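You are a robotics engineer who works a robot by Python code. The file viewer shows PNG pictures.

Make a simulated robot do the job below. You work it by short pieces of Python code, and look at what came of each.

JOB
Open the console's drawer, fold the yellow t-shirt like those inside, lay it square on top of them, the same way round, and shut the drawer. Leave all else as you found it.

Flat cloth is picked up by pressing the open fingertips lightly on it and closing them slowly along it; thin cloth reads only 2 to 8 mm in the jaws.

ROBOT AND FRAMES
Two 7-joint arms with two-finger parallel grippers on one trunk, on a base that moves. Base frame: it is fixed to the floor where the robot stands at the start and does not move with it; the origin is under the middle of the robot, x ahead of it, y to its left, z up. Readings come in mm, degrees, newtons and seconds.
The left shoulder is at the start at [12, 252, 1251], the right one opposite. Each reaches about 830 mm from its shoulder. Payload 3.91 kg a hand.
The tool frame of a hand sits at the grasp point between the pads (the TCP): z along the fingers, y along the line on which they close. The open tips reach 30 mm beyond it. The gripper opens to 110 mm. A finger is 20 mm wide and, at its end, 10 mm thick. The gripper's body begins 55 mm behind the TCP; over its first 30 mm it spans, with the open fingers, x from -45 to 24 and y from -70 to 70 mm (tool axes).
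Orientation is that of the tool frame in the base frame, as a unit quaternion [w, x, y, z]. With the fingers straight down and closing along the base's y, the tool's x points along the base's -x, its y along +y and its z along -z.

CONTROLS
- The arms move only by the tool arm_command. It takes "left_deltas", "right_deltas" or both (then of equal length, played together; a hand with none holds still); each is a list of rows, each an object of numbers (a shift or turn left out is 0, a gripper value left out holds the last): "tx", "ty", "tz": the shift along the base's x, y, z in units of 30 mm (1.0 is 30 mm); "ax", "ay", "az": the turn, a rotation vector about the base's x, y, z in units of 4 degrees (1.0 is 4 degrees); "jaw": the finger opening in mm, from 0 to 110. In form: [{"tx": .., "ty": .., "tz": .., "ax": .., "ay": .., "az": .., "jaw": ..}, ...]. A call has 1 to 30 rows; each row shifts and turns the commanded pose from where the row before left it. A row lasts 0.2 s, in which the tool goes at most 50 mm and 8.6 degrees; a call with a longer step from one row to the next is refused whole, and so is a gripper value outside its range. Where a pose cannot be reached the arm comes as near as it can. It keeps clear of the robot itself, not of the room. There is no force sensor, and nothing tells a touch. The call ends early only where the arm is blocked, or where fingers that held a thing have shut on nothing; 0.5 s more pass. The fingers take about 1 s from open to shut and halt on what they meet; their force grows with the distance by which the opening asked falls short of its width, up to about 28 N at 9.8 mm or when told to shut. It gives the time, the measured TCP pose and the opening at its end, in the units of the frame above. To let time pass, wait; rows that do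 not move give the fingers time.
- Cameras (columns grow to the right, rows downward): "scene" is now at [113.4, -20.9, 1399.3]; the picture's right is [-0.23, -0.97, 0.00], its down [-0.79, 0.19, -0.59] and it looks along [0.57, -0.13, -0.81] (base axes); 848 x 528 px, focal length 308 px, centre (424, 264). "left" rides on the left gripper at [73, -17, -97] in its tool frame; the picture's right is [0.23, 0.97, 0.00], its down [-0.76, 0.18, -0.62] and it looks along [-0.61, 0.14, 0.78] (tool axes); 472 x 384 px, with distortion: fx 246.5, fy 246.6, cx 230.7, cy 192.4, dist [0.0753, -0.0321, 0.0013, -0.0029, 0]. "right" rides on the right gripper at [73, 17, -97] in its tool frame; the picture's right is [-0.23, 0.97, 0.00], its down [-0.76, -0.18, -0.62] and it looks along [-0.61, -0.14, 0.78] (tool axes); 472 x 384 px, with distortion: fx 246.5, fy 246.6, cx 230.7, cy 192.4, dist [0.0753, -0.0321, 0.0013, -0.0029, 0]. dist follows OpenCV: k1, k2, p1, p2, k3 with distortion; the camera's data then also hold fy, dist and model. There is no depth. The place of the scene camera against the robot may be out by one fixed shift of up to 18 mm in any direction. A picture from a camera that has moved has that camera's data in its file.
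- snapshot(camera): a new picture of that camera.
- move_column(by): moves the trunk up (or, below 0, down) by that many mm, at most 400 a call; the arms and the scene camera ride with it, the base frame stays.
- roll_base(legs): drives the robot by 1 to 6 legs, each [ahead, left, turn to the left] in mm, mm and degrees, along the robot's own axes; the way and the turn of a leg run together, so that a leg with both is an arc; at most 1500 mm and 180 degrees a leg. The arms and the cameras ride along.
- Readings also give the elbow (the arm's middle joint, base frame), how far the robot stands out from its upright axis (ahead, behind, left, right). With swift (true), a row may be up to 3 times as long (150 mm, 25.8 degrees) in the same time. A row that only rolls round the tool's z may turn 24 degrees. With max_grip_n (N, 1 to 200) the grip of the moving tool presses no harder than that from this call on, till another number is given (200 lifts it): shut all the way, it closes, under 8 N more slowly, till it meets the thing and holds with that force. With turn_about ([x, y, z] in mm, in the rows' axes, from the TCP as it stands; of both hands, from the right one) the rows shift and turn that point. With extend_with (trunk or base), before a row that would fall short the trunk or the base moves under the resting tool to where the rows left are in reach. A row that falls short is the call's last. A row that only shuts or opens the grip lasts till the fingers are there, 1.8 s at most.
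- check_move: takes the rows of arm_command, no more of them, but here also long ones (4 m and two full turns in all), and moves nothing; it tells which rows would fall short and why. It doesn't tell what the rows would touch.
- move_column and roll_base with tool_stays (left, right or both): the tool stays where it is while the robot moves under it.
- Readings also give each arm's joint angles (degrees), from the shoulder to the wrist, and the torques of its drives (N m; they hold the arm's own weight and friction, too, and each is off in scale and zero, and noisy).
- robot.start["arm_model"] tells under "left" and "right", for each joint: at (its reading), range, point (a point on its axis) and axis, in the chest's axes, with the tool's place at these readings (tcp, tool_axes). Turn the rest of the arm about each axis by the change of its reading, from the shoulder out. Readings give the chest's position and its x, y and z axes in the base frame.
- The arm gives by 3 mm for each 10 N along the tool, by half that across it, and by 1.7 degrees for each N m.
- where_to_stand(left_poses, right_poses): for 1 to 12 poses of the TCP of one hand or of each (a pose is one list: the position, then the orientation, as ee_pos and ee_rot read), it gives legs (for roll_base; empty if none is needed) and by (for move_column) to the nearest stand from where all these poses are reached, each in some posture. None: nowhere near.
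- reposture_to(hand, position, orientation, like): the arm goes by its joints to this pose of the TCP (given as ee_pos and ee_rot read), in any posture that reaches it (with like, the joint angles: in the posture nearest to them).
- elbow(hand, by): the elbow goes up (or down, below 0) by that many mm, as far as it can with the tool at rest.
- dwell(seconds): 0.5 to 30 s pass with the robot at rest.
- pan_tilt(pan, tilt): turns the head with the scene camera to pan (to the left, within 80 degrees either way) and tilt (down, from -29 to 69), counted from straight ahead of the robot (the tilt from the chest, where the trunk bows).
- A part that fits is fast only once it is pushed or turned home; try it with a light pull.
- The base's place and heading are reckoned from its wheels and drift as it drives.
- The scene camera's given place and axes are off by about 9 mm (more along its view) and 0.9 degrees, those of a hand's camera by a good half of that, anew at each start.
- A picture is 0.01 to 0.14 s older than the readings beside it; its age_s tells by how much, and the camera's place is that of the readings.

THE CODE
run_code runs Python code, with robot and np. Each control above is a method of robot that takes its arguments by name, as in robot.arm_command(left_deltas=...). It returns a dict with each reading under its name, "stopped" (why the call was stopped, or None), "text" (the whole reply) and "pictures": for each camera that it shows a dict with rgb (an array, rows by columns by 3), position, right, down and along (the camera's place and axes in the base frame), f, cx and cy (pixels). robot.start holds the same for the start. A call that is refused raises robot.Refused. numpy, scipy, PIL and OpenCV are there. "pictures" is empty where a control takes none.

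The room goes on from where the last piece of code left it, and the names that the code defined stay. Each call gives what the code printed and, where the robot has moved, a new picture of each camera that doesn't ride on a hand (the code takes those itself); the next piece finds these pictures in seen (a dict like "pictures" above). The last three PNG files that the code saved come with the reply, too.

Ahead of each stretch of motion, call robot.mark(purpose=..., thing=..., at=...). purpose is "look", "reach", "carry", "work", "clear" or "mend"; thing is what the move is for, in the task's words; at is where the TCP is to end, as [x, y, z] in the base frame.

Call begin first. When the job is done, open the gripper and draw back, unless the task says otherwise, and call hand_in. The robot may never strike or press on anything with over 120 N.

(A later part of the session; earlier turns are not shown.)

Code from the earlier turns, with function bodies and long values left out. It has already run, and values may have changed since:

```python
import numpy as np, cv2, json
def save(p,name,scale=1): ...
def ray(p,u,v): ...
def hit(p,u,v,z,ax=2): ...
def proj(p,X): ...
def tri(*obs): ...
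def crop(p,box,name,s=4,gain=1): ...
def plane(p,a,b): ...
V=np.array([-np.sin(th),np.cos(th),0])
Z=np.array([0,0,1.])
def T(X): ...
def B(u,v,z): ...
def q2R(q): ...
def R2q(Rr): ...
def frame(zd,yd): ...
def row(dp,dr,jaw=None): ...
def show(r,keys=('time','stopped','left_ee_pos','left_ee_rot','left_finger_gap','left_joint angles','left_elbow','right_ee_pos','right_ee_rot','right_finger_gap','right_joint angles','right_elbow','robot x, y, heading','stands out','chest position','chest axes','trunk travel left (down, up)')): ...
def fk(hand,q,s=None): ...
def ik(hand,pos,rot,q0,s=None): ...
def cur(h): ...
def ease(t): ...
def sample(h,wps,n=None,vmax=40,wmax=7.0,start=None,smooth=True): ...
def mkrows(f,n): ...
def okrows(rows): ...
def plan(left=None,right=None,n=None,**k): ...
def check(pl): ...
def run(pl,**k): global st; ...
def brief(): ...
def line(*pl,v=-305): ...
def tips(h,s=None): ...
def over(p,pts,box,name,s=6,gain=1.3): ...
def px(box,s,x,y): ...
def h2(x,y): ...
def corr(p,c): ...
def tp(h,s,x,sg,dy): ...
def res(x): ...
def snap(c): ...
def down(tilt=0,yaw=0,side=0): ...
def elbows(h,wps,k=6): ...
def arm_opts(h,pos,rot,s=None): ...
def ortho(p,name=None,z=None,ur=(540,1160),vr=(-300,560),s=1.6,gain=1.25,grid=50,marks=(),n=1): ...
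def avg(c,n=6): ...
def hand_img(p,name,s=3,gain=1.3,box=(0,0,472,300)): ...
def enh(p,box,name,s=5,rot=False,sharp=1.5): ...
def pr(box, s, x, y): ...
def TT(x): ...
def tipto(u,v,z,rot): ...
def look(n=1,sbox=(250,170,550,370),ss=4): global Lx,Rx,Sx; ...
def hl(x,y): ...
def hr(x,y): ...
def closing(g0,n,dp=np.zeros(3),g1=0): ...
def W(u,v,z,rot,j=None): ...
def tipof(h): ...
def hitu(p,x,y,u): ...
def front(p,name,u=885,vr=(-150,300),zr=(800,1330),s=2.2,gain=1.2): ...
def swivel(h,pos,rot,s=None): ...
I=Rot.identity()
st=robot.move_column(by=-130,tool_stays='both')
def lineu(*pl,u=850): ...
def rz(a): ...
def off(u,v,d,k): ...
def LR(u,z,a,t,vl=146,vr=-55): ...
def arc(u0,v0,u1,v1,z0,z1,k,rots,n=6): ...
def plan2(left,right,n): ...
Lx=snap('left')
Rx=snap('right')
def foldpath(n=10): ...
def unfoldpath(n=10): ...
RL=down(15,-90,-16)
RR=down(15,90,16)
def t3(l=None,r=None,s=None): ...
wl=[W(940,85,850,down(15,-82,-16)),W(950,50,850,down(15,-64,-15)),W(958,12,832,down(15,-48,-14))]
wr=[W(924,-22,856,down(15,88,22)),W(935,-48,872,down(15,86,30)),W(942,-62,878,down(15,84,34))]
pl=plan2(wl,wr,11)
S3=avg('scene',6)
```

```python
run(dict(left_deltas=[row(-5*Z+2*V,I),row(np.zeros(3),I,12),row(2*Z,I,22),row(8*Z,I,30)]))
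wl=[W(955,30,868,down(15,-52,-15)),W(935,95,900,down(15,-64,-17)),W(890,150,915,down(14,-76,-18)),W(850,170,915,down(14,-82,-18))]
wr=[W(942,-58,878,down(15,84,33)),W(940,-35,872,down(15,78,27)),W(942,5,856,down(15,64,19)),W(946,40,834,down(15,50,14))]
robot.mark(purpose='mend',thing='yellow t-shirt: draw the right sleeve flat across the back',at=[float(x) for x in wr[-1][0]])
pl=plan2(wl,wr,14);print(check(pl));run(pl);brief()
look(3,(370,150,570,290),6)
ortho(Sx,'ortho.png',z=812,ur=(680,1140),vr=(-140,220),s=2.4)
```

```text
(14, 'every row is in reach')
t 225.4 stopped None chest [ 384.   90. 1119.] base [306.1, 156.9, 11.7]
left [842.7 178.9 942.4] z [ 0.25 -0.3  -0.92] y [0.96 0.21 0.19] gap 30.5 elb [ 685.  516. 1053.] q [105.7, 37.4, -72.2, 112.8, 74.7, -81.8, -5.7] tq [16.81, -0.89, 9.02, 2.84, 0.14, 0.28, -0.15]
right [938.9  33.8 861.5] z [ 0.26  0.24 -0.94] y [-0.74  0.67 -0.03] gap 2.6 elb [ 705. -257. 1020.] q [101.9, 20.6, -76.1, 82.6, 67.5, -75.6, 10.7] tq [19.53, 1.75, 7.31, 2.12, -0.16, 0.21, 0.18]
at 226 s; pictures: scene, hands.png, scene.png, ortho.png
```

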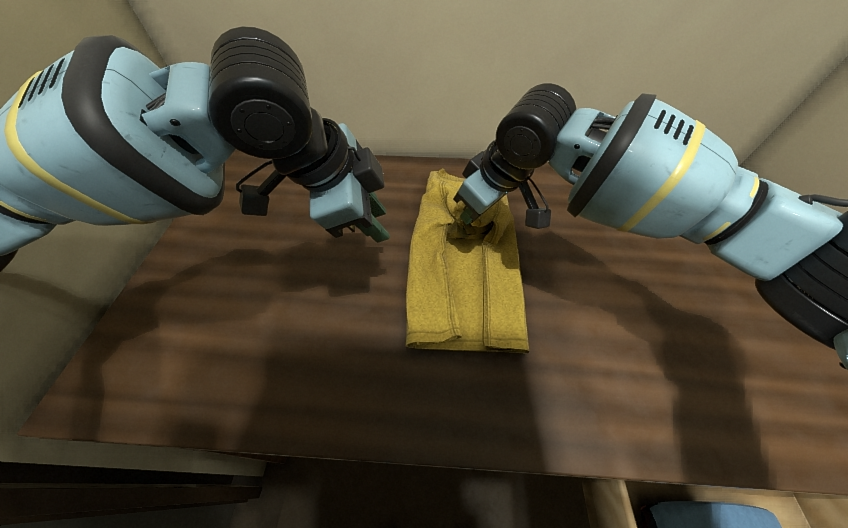

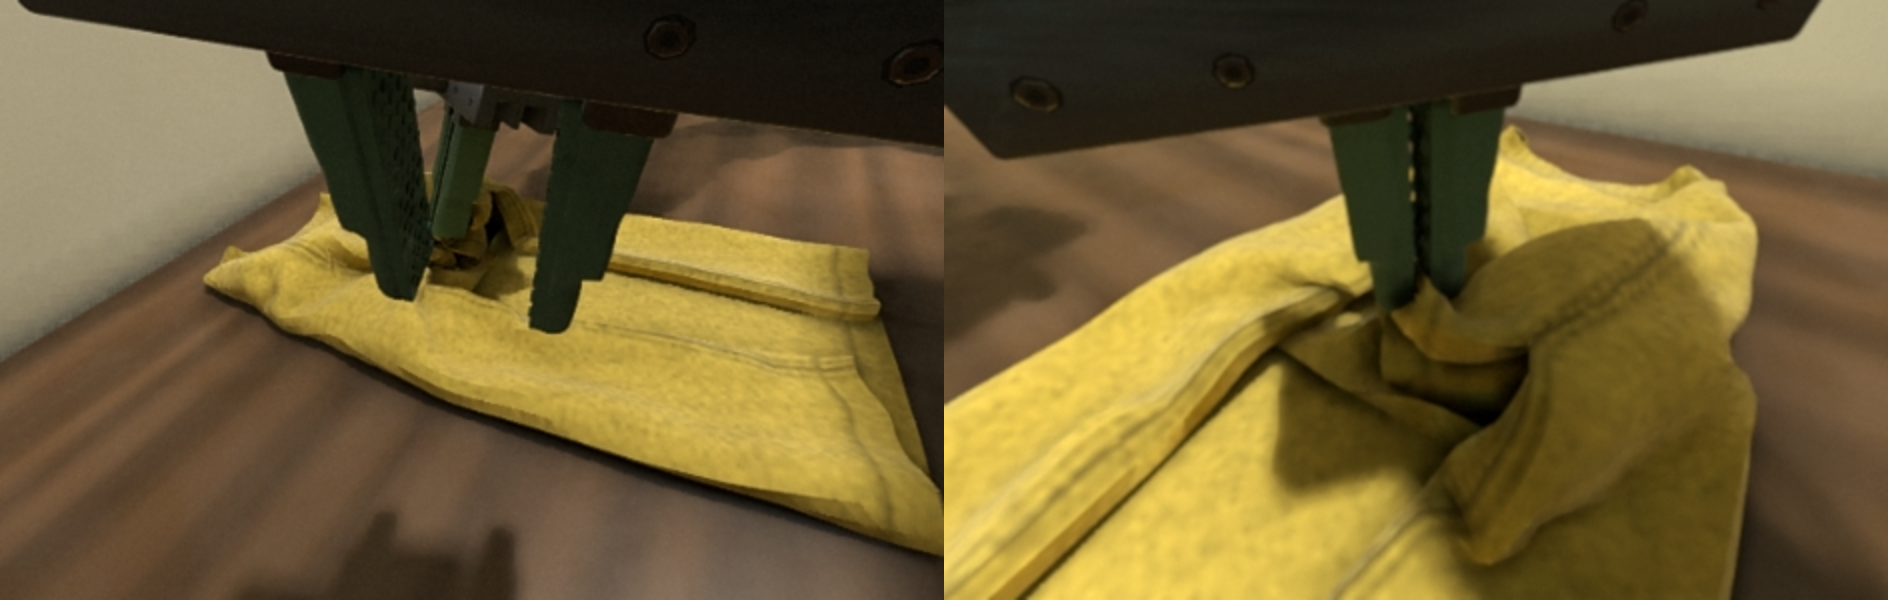

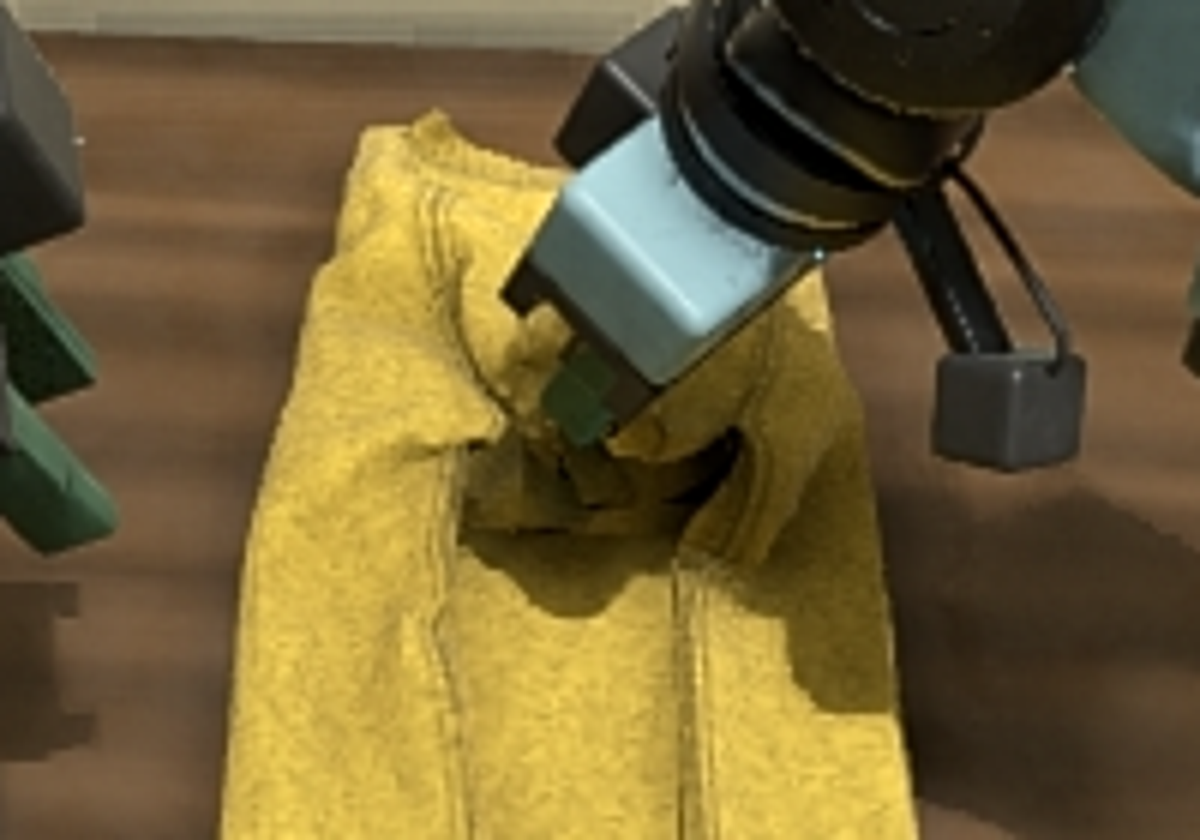

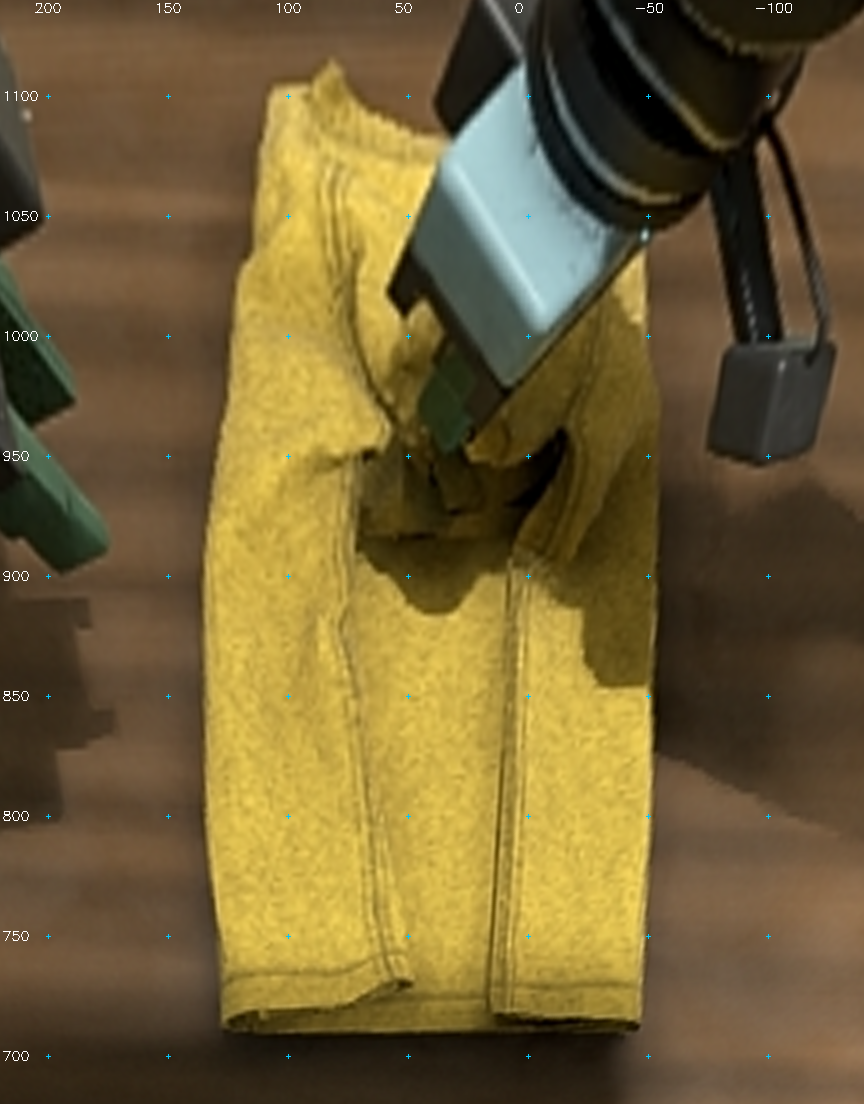

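```python
pl=plan(right=[W(953,60,835,down(15,42,13)),W(958,76,832,down(15,36,12))],n=4);print(check(pl));run(pl);brief()
look(3,(370,150,570,290),6)
ortho(Sx,'ortho.png',z=812,ur=(680,1140),vr=(-140,220),s=2.4)
```

```text
(4, 'every row is in reach')
t 227.2 stopped None chest [ 384.   90. 1119.] base [306.1, 156.9, 11.7]
left [842.9 178.8 942.1] z [ 0.24 -0.3  -0.92] y [0.96 0.21 0.19] gap 30.5 elb [ 685.  517. 1057.] q [106.4, 37.5, -73.3, 112.6, 75.3, -81.0, -5.9] tq [16.58, -0.83, 9.06, 2.93, 0.07, 0.37, -0.1]
right [950.2  69.7 860.5] z [ 0.26  0.2  -0.94] y [-0.57  0.82  0.01] gap 2.6 elb [ 716. -214. 1024.] q [102.9, 13.0, -77.0, 75.0, 65.4, -76.9, 24.5] tq [20.17, 0.96, 6.72, 2.18, -0.18, 0.37, 0.2]
at 232 s; pictures: scene, hands.png, scene.png, ortho.png
```

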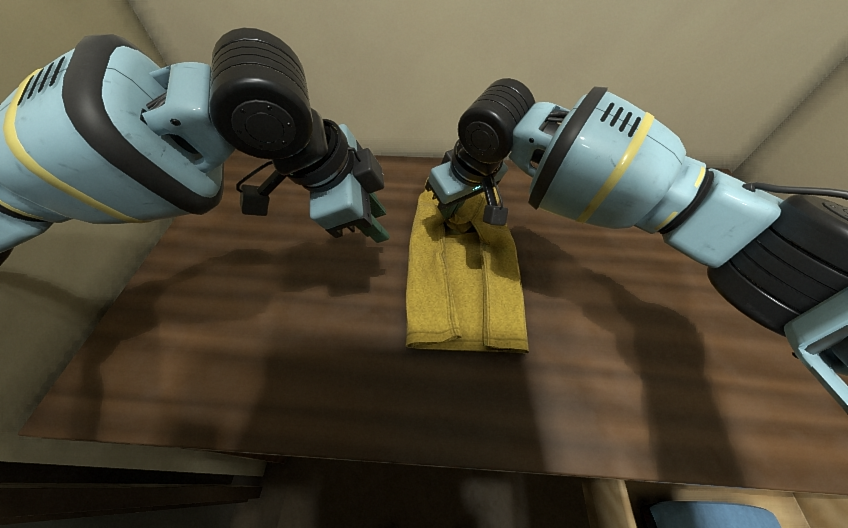

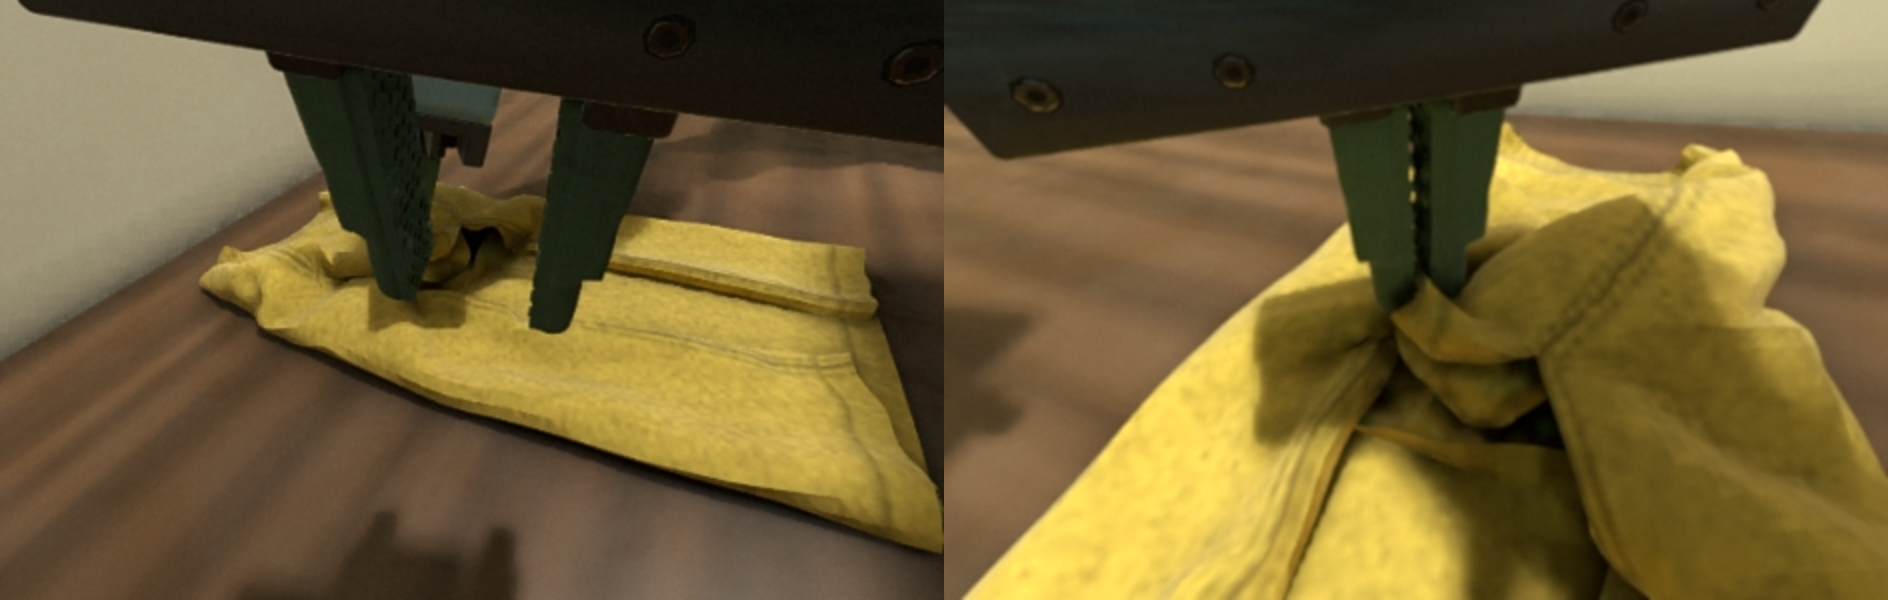

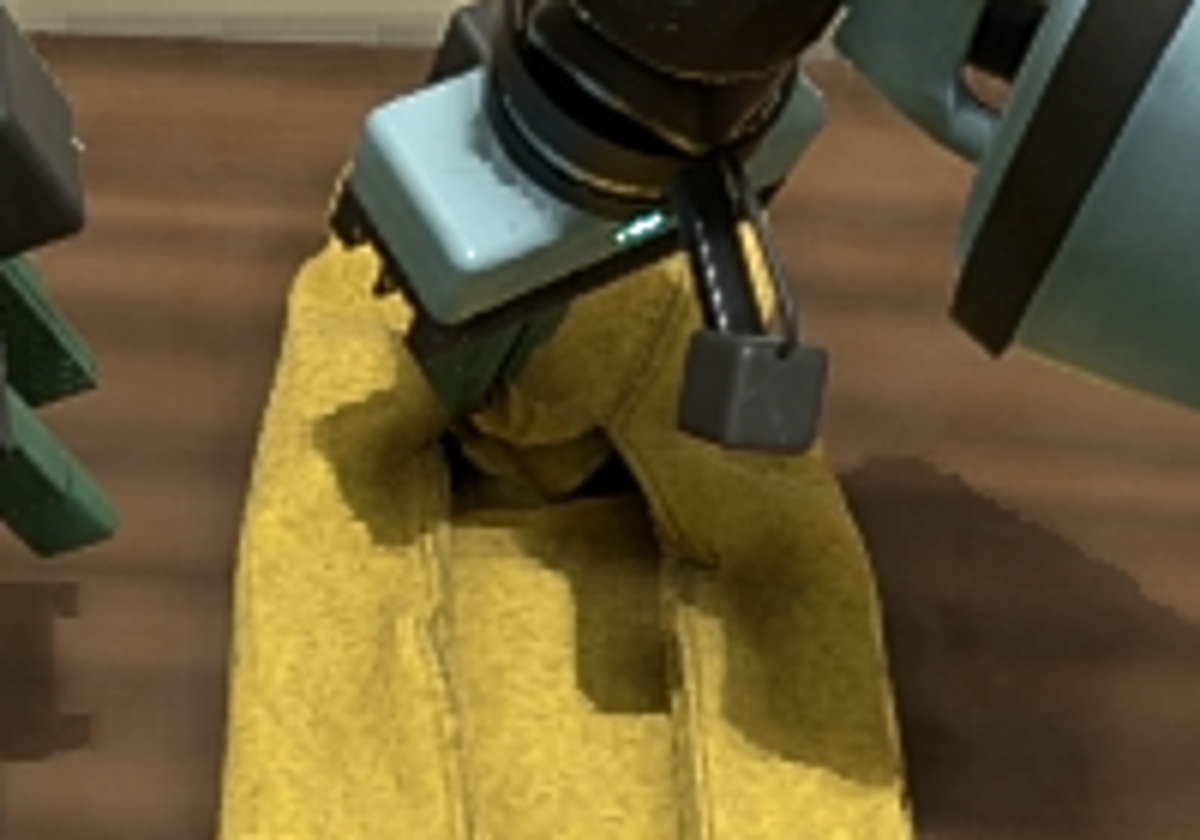

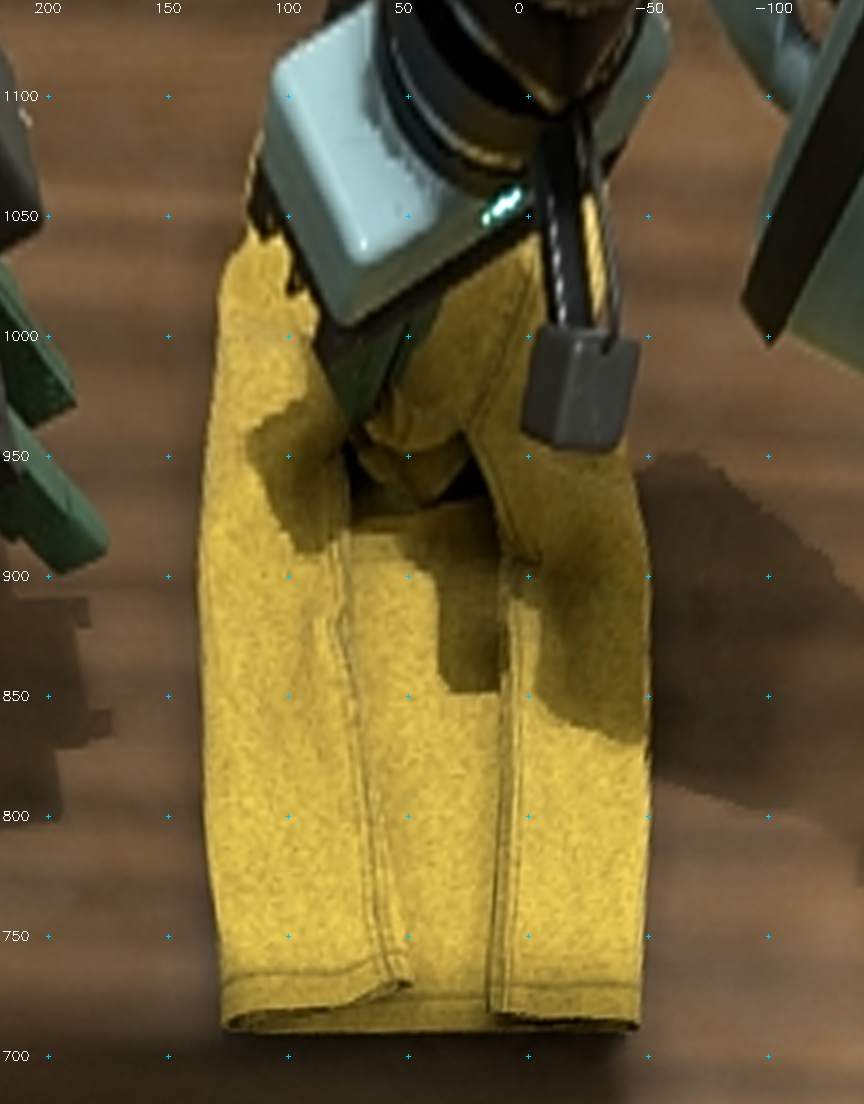

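```python
HL=down(8,-90,-8);HR=down(8,90,8)
wr=[W(950,62,870,down(15,42,13),32),W(860,15,885,down(12,66,11),34),W(760,-14,866,down(9,86,9),34),W(722,-18,838,HR,34)]
wl=[W(790,135,890,down(11,-88,-13),34),W(742,108,866,down(9,-90,-9),34),W(722,100,840,HL,34)]
elbows('left',wl,3);elbows('right',wr,3)
elbows('left',wl+[W(660,100,825,down(-8,-90,-8)),W(605,100,830,down(-20,-90,-8))],5)
elbows('right',wr+[W(660,-18,825,down(-8,90,8)),W(605,-18,830,down(-20,90,8))],5)
```

```text
left [843. 179. 942.] [106.  38. -73. 113.  75. -81.  -6.] 0.0 elb [ 685.  517. 1057.]
   left [798. 150. 925.] [107.  33. -77. 118.  74. -85.  -2.] 0.0 elb [ 698.  494. 1053.]
   left [753. 122. 905.] [106.  27. -80. 121.  72. -89.   5.] 0.0 elb [ 711.  461. 1046.]
   left [718. 104. 869.] [103.  23. -85. 123.  68. -90.  10.] 0.0 elb [ 715.  437. 1026.]
   right [950.  70. 860.] [103.  13. -77.  75.  65. -77.  25.] 0.0 elb [ 716. -214. 1024.]
   right [903.  30. 911.] [106.  23. -76.  92.  71. -83.  12.] 0.0 elb [ 706. -273. 1047.]
   right [814.  -4. 910.] [106.  34. -78. 113.  74. -86.   3.] 0.0 elb [ 681. -327. 1050.]
   right [718. -22. 867.] [102.  39. -83. 131.  69. -87.  -0.] 0.0 elb [ 659. -354. 1032.]
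   left [843. 179. 942.] [106.  38. -73. 113.  75. -81.  -6.] 0.0 elb [ 685.  517. 1057.]
   left [791. 146. 921.] [107.  32. -77. 118.  73. -86.  -1.] 0.0 elb [ 700.  489. 1052.]
   left [739. 114. 897.] [106.  25. -82. 122.  71. -90.   7.] 0.0 elb [ 715.  449. 1042.]
   left [701. 103. 862.] [102.  22. -85. 122.  72. -90.   9.] 0.0 elb [ 713.  436. 1018.]
   left [662. 104. 854.] [ 99.  22. -83. 122.  81. -90.   9.] 0.0 elb [ 708.  436. 1002.]
   left [615. 104. 858.] [ 96.  22. -82. 124.  90. -90.  10.] 0.0 elb [703. 433. 987.]
   right [950.  70. 860.] [103.  13. -77.  75.  65. -77.  25.] 0.0 elb [ 716. -214. 1024.]
   right [913.  34. 909.] [106.  22. -76.  89.  71. -82.  13.] 0.0 elb [ 708. -265. 1047.]
   right [838.   4. 913.] [106.  31. -77. 108.  74. -86.   5.] 0.0 elb [ 688. -315. 1051.]
   right [752. -19. 894.] [105.  38. -80. 126.  73. -88.  -1.] 0.0 elb [ 666. -350. 1046.]
   right [684. -22. 856.] [100.  39. -83. 131.  78. -87.  -1.] 0.0 elb [ 656. -355. 1023.]
   right [615. -22. 858.] [ 97.  39. -83. 132.  93. -88.  -0.] 0.0 elb [ 652. -353. 1009.]
at 232 s; pictures: none, as the robot has not moved
```

```python
robot.mark(purpose='clear',thing='yellow t-shirt sleeve',at=[float(x) for x in wr[0][0]])
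run(dict(right_deltas=[row(-3*Z,I,12),row(2*Z,I,22),row(8*Z,I,30)]))
robot.mark(purpose='reach',thing='yellow t-shirt hem',at=[float(x) for x in wl[-1][0]])
pl=plan(left=wl,right=wr);print(check(pl));run(pl);brief()
look(3,(370,150,570,390),4)
ortho(Sx,'ortho.png',z=812,ur=(660,1140),vr=(-140,220),s=2.2)
```

```text
(10, 'every row is in reach')
t 235.7 stopped None chest [ 384.   90. 1119.] base [306.1, 156.9, 11.7]
left [717.6 104.2 869.3] z [ 0.14 -0.14 -0.98] y [0.99 0.02 0.14] gap 33.6 elb [ 714.  437. 1026.] q [103.5, 22.7, -85.1, 123.1, 67.7, -90.2, 10.1] tq [14.86, -1.34, 8.22, 3.41, 0.0, 0.15, -0.21]
right [717.6 -22.5 868. ] z [ 0.14  0.14 -0.98] y [-0.99  0.02 -0.13] gap 33.1 elb [ 659. -355. 1030.] q [101.8, 39.4, -82.9, 131.1, 69.6, -87.5, -0.2] tq [14.31, 2.37, 6.52, 1.2, -0.28, -0.01, 0.24]
at 236 s; pictures: scene, hands.png, scene.png, ortho.png
```

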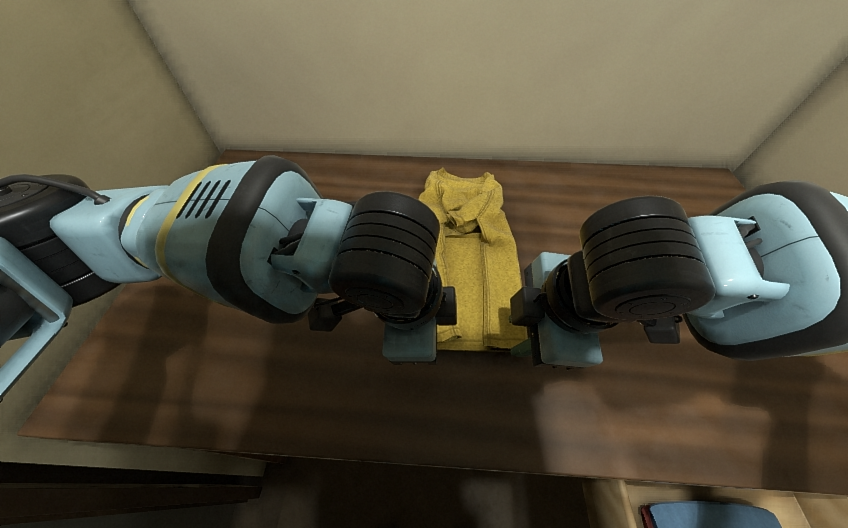

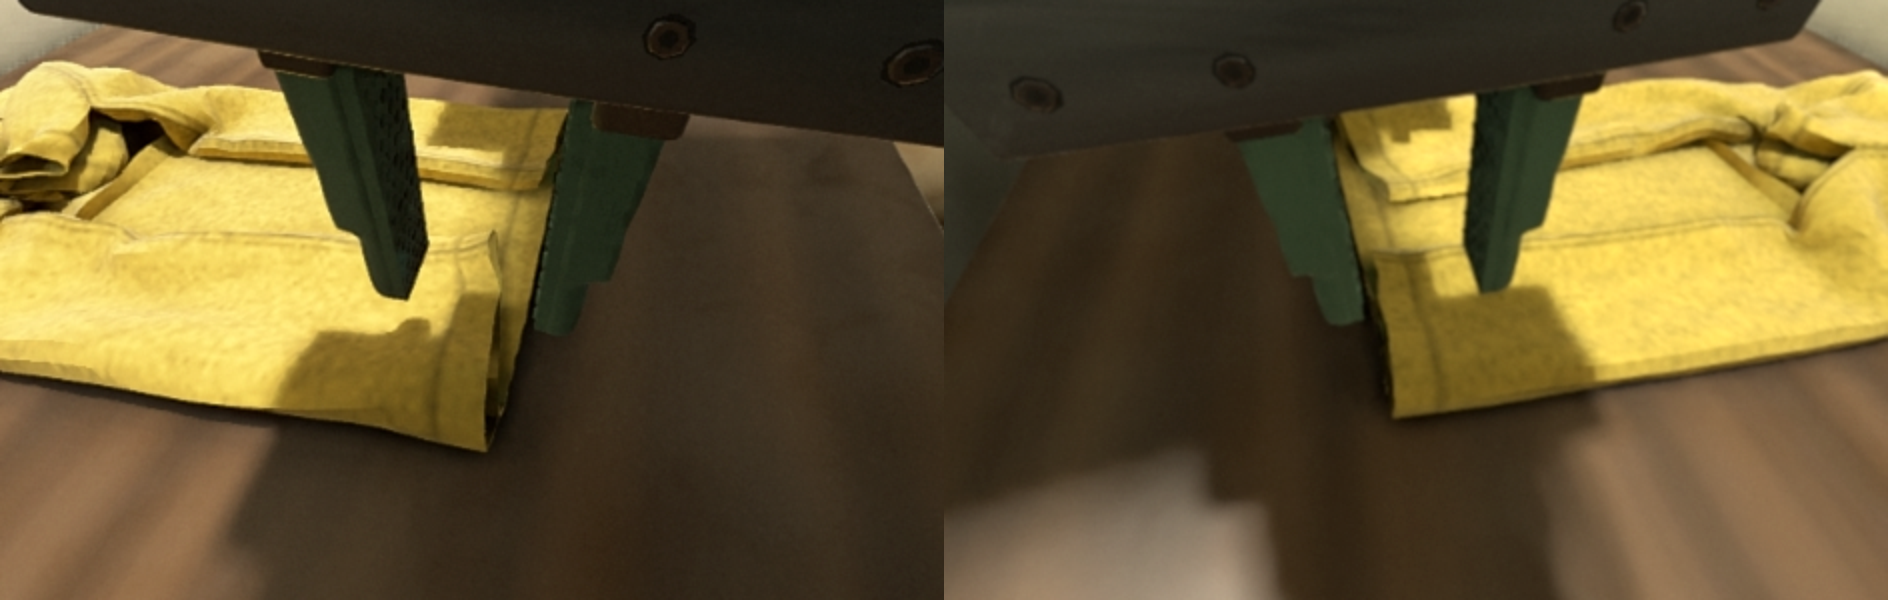

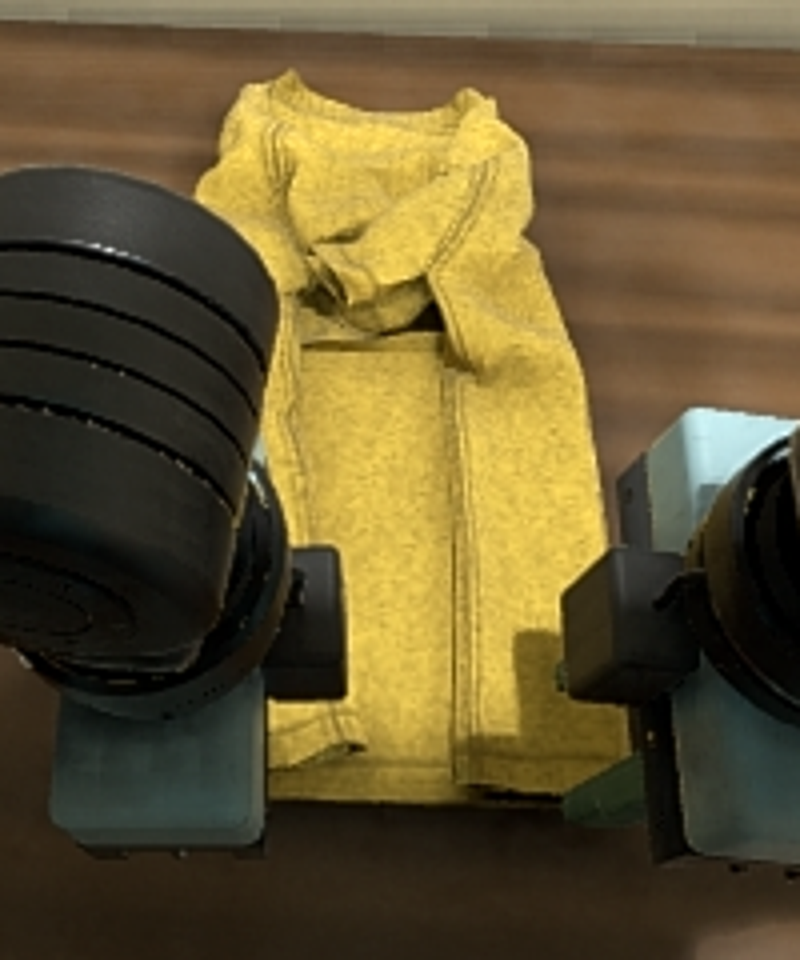

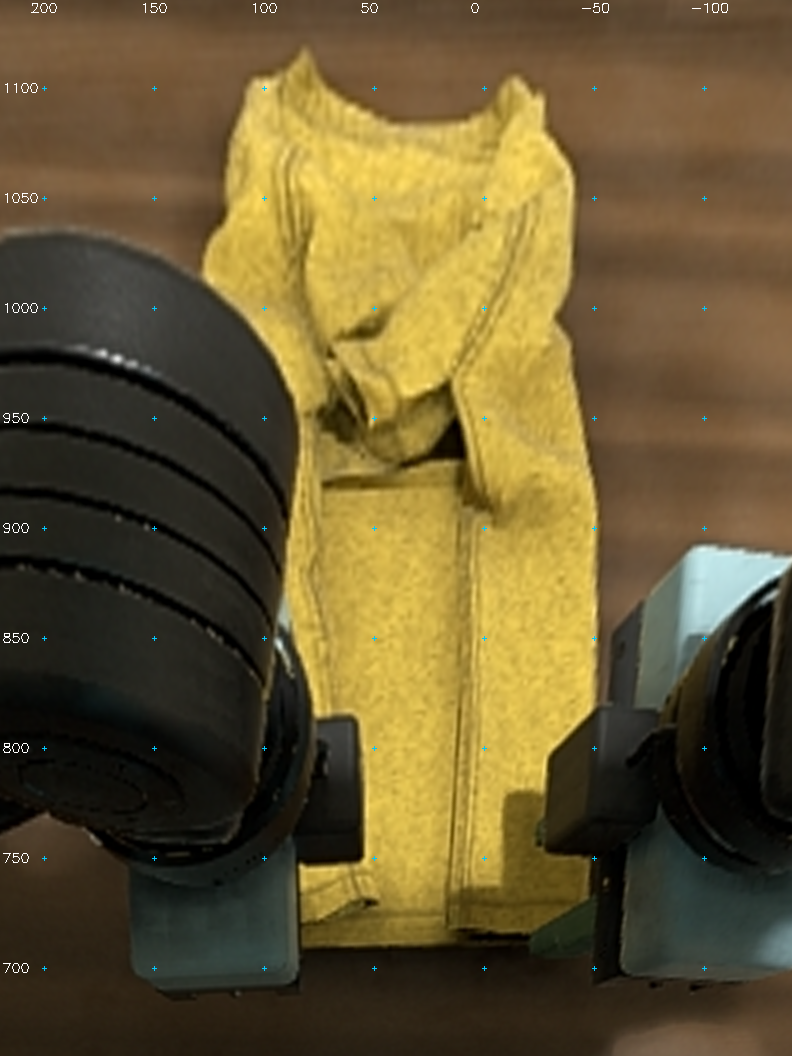

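```python
for q in [(503,415),(515,370),(528,310),(545,240)]: print('L body edge',T(hit(Lx,*hl(*q),806)).round())
for q in [(487,450),(490,370),(497,290),(495,232)]: print('L flap edge',T(hit(Lx,*hl(*q),815)).round())
for q in [(1388,400),(1375,330),(1362,260),(1345,180)]: print('R body edge',T(hit(Rx,*hr(*q),805)).round())
for q in [(1395,415),(1390,340),(1378,255)]: print('R flap edge',T(hit(Rx,*hr(*q),812)).round())
for nm,a,b in (('Lflap inner corner',(495,232),(1392,200)),('Rflap inner corner',(540,187),(1378,255))):
    X,e=tri((Lx,*hl(*a)),(Rx,*hr(*b)));print(nm,T(X),e)
```

```text
L body edge [712. 119. 806.]
L body edge [712. 104. 806.]
L body edge [712.  81. 806.]
L body edge [712.  46. 806.]
L flap edge [713. 133. 815.]
L flap edge [717. 111. 815.]
L flap edge [722.  81. 815.]
L flap edge [730.  53. 815.]
R body edge [712. -38. 805.]
R body edge [712. -12. 805.]
R body edge [713.  22. 805.]
R body edge [713.  74. 805.]
R flap edge [712. -46. 812.]
R flap edge [715. -21. 812.]
R flap edge [718.  17. 812.]
Lflap inner corner [731.  49. 811.] [0.1, 0.1]
Rflap inner corner [718.  18. 810.] [0.3, 0.3]
at 236 s; pictures: none, as the robot has not moved
```

```python
pl=plan(left=[W(724,99,809,HL,37)],right=[W(723,-17,806,HR,36)],n=4)
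run(pl);brief();print(tipof('left'),tipof('right'))
look(1,(370,150,570,390),4)
```

```text
t 236.8 stopped None chest [ 384.   90. 1119.] base [306.1, 156.9, 11.7]
left [720.  103.1 838.3] z [ 0.13 -0.13 -0.98] y [0.99 0.02 0.13] gap 36.5 elb [ 710.  436. 1009.] q [100.7, 22.5, -87.6, 120.8, 64.3, -88.1, 8.6] tq [14.95, -1.5, 8.54, 4.47, 0.03, 0.13, -0.18]
right [719.3 -21.4 834.7] z [ 0.14  0.14 -0.98] y [-0.99  0.02 -0.13] gap 36.2 elb [ 653. -354. 1013.] q [98.3, 39.2, -85.4, 129.2, 64.5, -84.9, -1.3] tq [13.39, 3.45, 6.44, 1.89, -0.31, 0.11, 0.21]
[724.02833622  99.12367264 808.83589366] [723.44496715 -17.28157058 805.27305908]
at 237 s; pictures: scene, hands.png, scene.png
```

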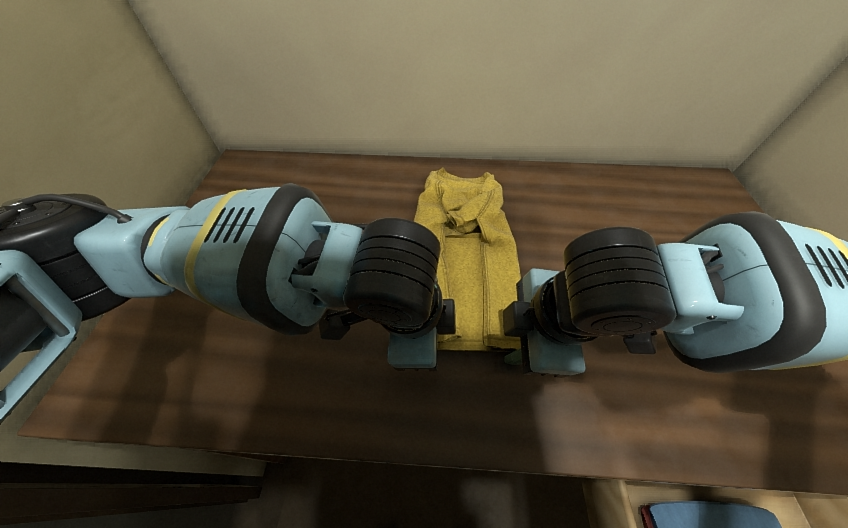

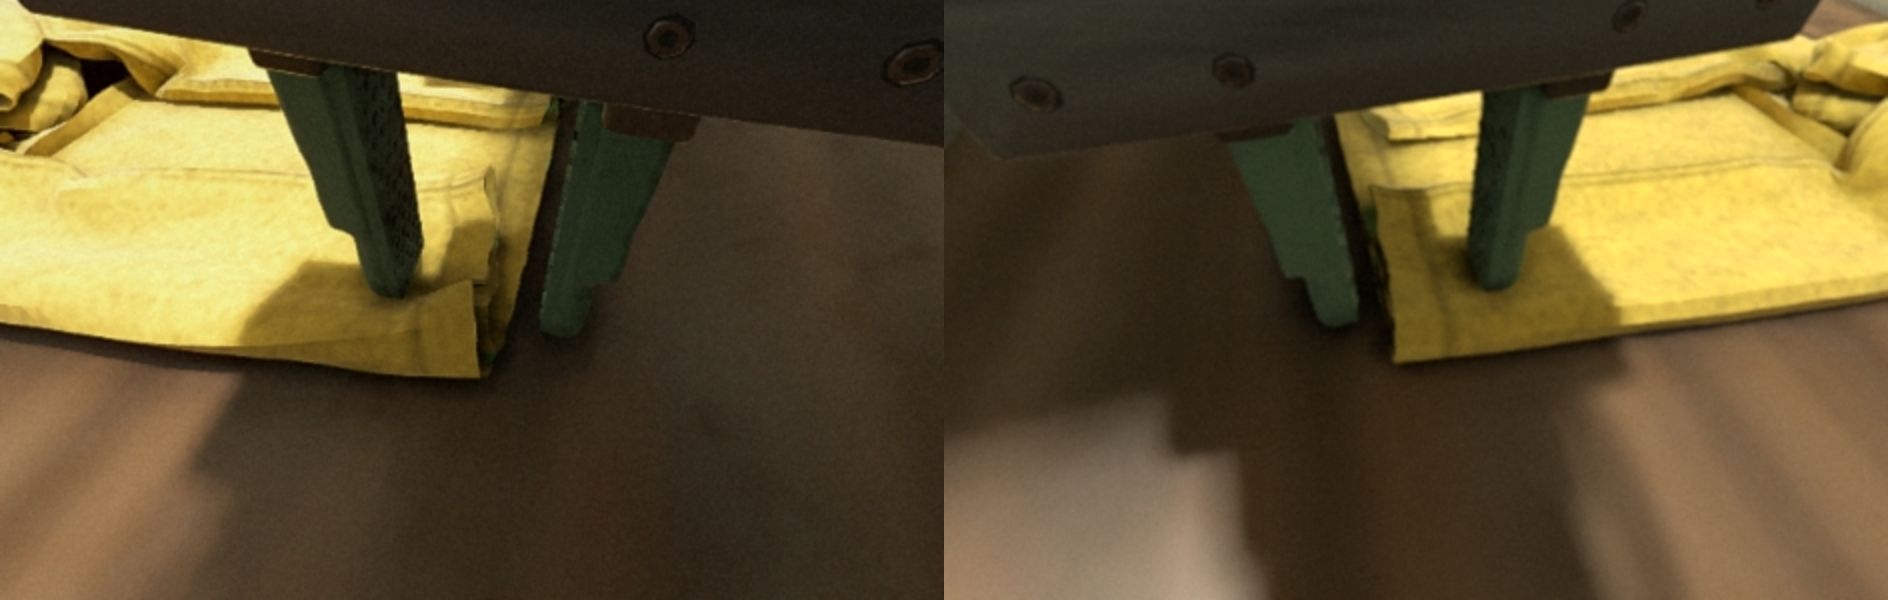

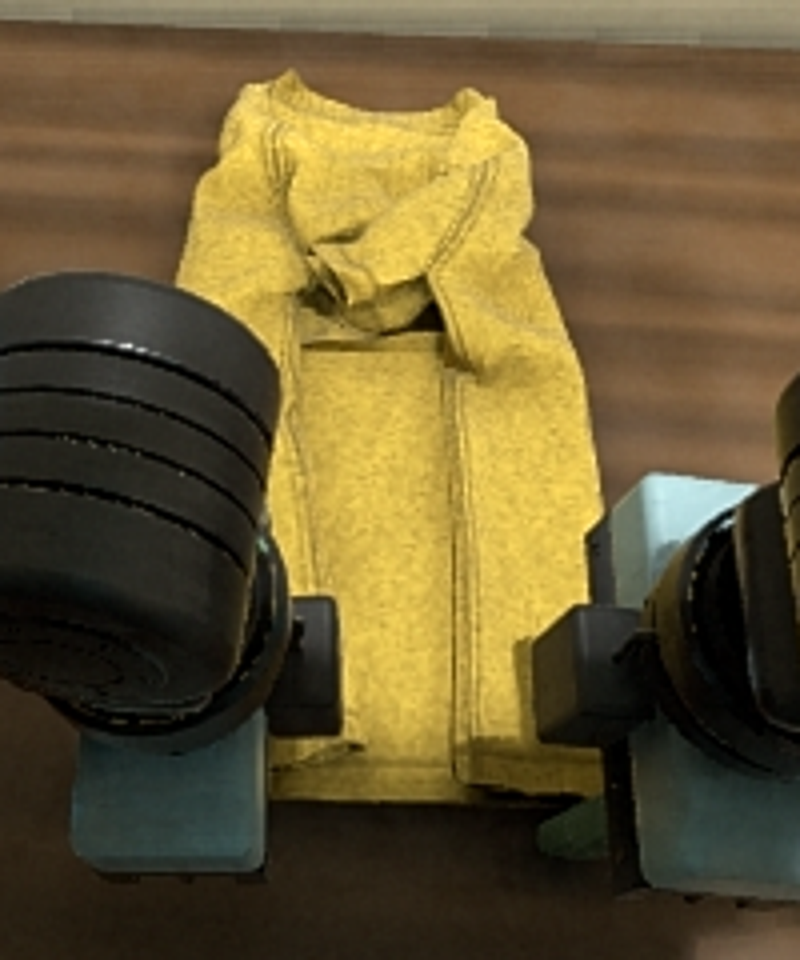

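```python
run(dict(left_deltas=[row(-3*Z,I)]+closing(37,6,-2.5*Z)+[dict(jaw=0)],right_deltas=[row(-2.5*Z,I)]+closing(36,6,-2.5*Z)+[dict(jaw=0)]))
brief();print(tipof('left'),tipof('right'))
wl=[W(716,99,822,down(4,-90,-8)),W(690,99,838,down(-4,-90,-8))]
wr=[W(715,-17,819,down(4,90,8)),W(689,-17,835,down(-4,90,8))]
robot.mark(purpose='work',thing='yellow t-shirt: draw the strip straight and nearer by its hem',at=[float(x) for x in W(605,99,832,down(-20,-90,-8))[0]])
run(plan2(wl,wr,5));brief()
look(2,(370,150,570,390),4)
```

```text
t 244.8 stopped None chest [ 383.   90. 1119.] base [306.1, 156.9, 11.7]
left [719.4 103.  836. ] z [ 0.14 -0.13 -0.98] y [0.99 0.02 0.14] gap 7.4 elb [ 710.  437. 1008.] q [100.5, 22.5, -87.9, 120.9, 63.6, -88.0, 8.7] tq [12.88, -1.61, 6.08, 3.35, 0.27, 0.02, -0.12]
right [719.8 -20.9 832.8] z [ 0.14  0.14 -0.98] y [-0.99  0.01 -0.14] gap 3.6 elb [ 654. -353. 1011.] q [98.1, 39.0, -85.6, 129.0, 63.8, -84.9, -1.8] tq [11.54, 2.74, 4.36, 1.28, 0.07, 0.05, 0.17]
[723.54354799  98.94572253 806.56108324] [724.05861988 -16.81235208 803.39298938]
t 246.2 stopped None chest [ 384.   90. 1118.] base [306.1, 156.9, 11.7]
left [692.5 103.4 864.8] z [-0.07 -0.14 -0.99] y [ 1.   -0.01 -0.07] gap 3.4 elb [ 711.  436. 1013.] q [100.9, 22.6, -82.3, 120.2, 78.9, -90.1, 6.3] tq [15.18, -1.73, 8.66, 3.9, 0.33, 0.08, -0.12]
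right [691.5 -21.3 862.6] z [-0.07  0.14 -0.99] y [-1.   -0.01  0.07] gap 3.6 elb [ 659. -353. 1026.] q [100.9, 38.9, -82.1, 128.4, 81.1, -87.8, -3.1] tq [13.29, 1.92, 5.69, 1.36, -0.08, -0.02, 0.29]
at 246 s; pictures: scene, hands.png, scene.png
```

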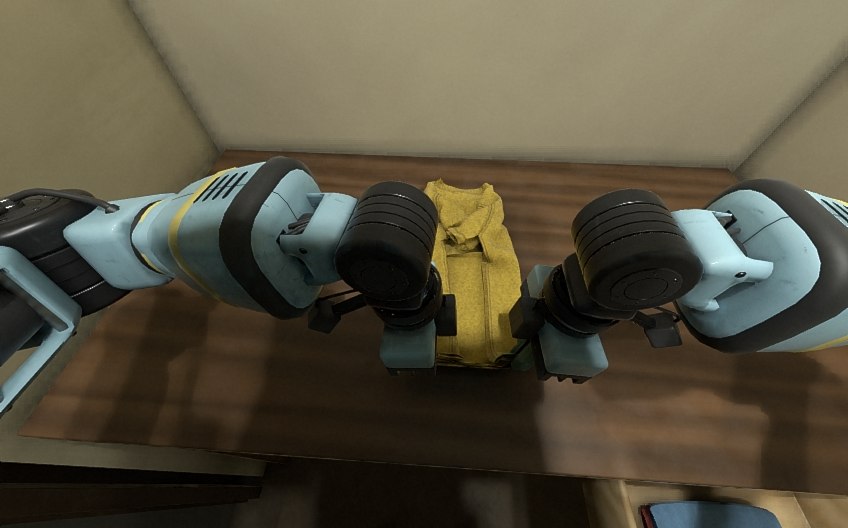

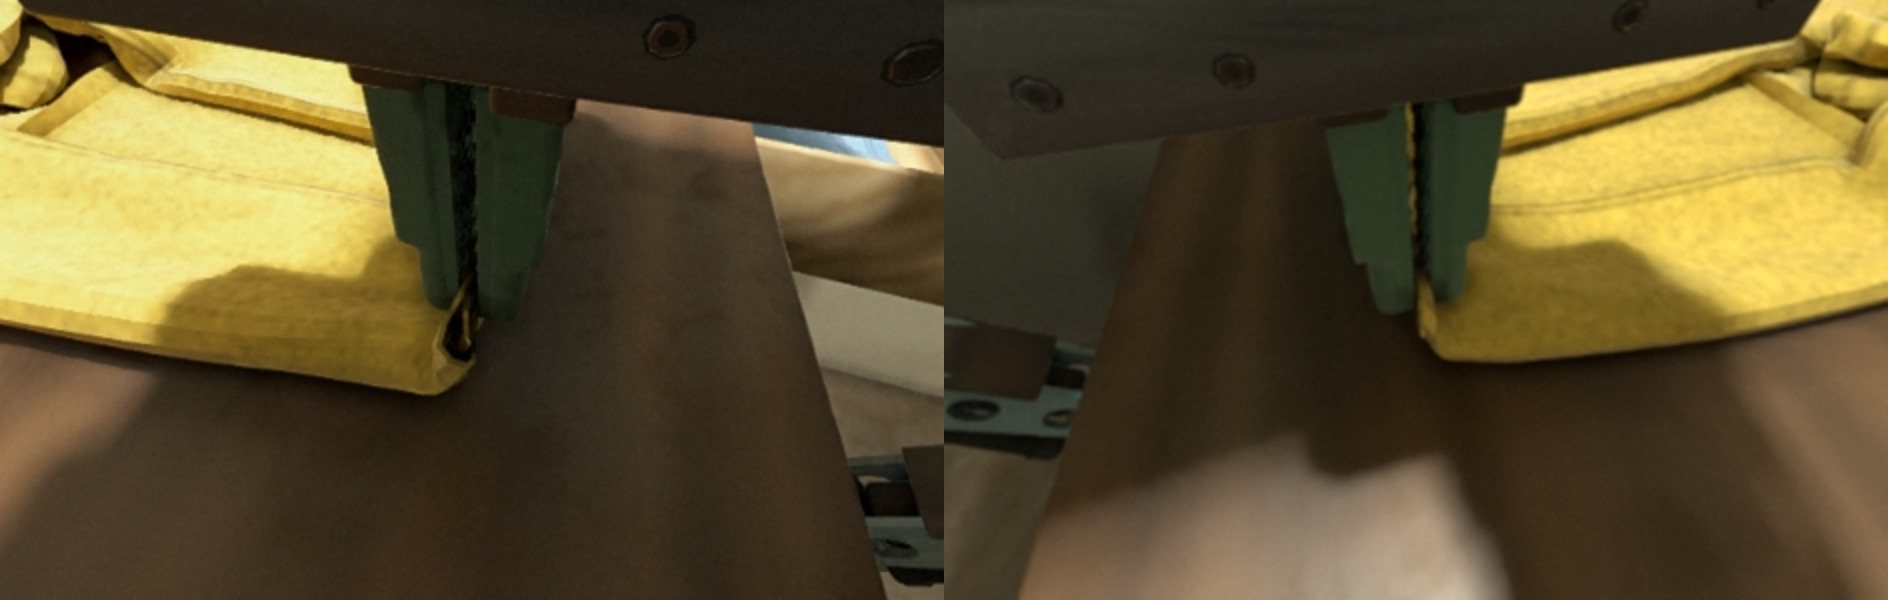

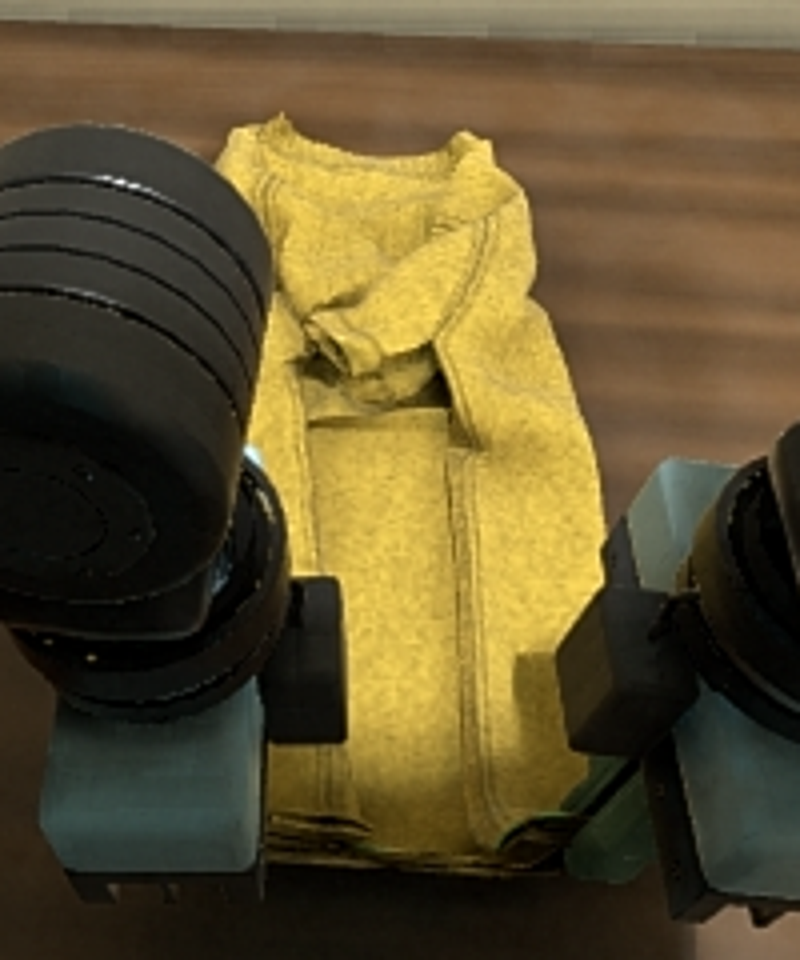

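```python
wl=[W(650,99,834,down(-12,-90,-8)),W(612,99,840,down(-18,-90,-8)),W(612,99,875,down(-16,-90,-8)),W(645,99,930,down(-12,-90,-9))]
wr=[W(649,-17,831,down(-12,90,8)),W(611,-17,837,down(-18,90,8)),W(611,-17,872,down(-16,90,8)),W(644,-17,927,down(-12,90,9))]
pl=plan2(wl,wr,12);print(check(pl));elbows('left',wl,4);elbows('right',wr,4)
```

```text
(12, 'every row is in reach')
   left [693. 103. 865.] [101.  23. -82. 120.  79. -90.   6.] 0.0 elb [ 711.  437. 1013.]
   left [656. 103. 863.] [ 99.  22. -82. 122.  85. -90.   8.] 0.0 elb [ 709.  434. 1002.]
   left [621. 103. 874.] [ 98.  21. -81. 125.  90. -91.  12.] 0.0 elb [708. 430. 997.]
   left [624. 103. 921.] [103.  20. -76. 127.  95. -93.  16.] 0.0 elb [ 719.  425. 1025.]
   left [651. 104. 959.] [107.  20. -72. 124.  98. -96.  13.] 0.0 elb [ 724.  426. 1052.]
   right [692. -21. 863.] [101.  39. -82. 129.  81. -88.  -3.] 0.0 elb [ 659. -353. 1026.]
   right [656. -21. 860.] [ 99.  39. -82. 130.  87. -89.  -2.] 0.0 elb [ 657. -352. 1019.]
   right [620. -21. 870.] [ 99.  39. -81. 134.  93. -89.   1.] 0.0 elb [ 656. -352. 1017.]
   right [622. -21. 918.] [104.  39. -77. 136.  99. -91.   5.] 0.0 elb [ 665. -351. 1044.]
   right [650. -22. 956.] [109.  38. -73. 132. 103. -94.   3.] 0.0 elb [ 670. -350. 1068.]
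at 246 s; pictures: scene
```

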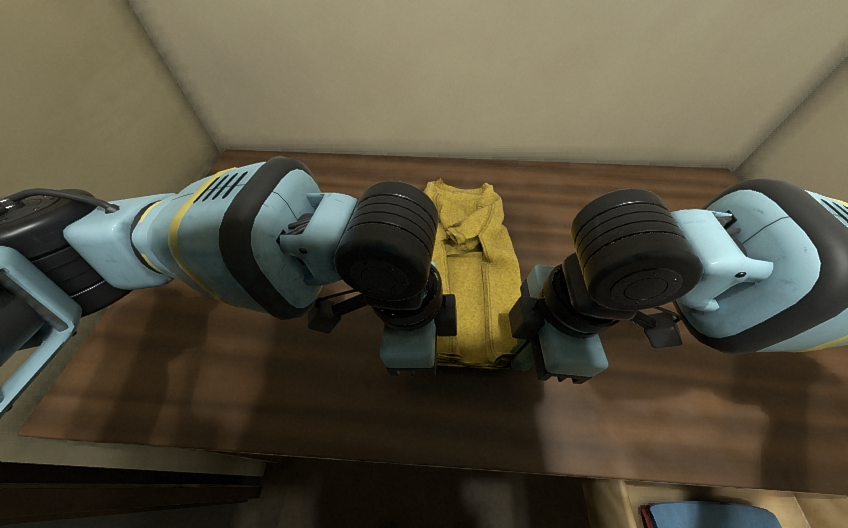

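```python
wl=[W(650,99,834,down(-12,-90,-8)),W(614,99,840,down(-19,-90,-8)),W(620,99,872,down(-19,-90,-9)),W(668,99,918,down(-14,-90,-10))]
wr=[W(649,-17,831,down(-12,90,8)),W(613,-17,837,down(-19,90,8)),W(619,-17,869,down(-19,90,9)),W(667,-17,915,down(-14,90,10))]
pl=plan2(wl[:2],wr[:2],6);run(pl)
S4=avg('scene',4)
robot.mark(purpose='work',thing='yellow t-shirt: fold the hem up to the shoulders',at=[float(x) for x in W(975,95,835,down(-5,-90,-10))[0]])
ortho(S4,'ortho.png',z=815,ur=(560,1080),vr=(-140,220),s=2.2);brief()
```

```text
t 248.1 stopped None chest [ 384.   90. 1119.] base [306.1, 156.9, 11.7]
left [623.8 102.8 868.3] z [-0.33 -0.13 -0.94] y [ 0.95 -0.04 -0.32] gap 3.4 elb [707. 430. 995.] q [97.4, 21.4, -81.1, 123.0, 90.7, -90.5, 9.8] tq [13.65, -1.84, 8.08, 4.18, 0.69, 0.19, -0.19]
right [622.5 -21.  864.5] z [-0.33  0.13 -0.93] y [-0.94 -0.05  0.33] gap 3.6 elb [ 655. -351. 1011.] q [97.6, 38.5, -81.3, 131.5, 93.6, -89.7, -0.6] tq [13.51, 3.36, 5.84, 2.04, 0.27, -0.1, 0.24]
at 248 s; pictures: scene, ortho.png
```

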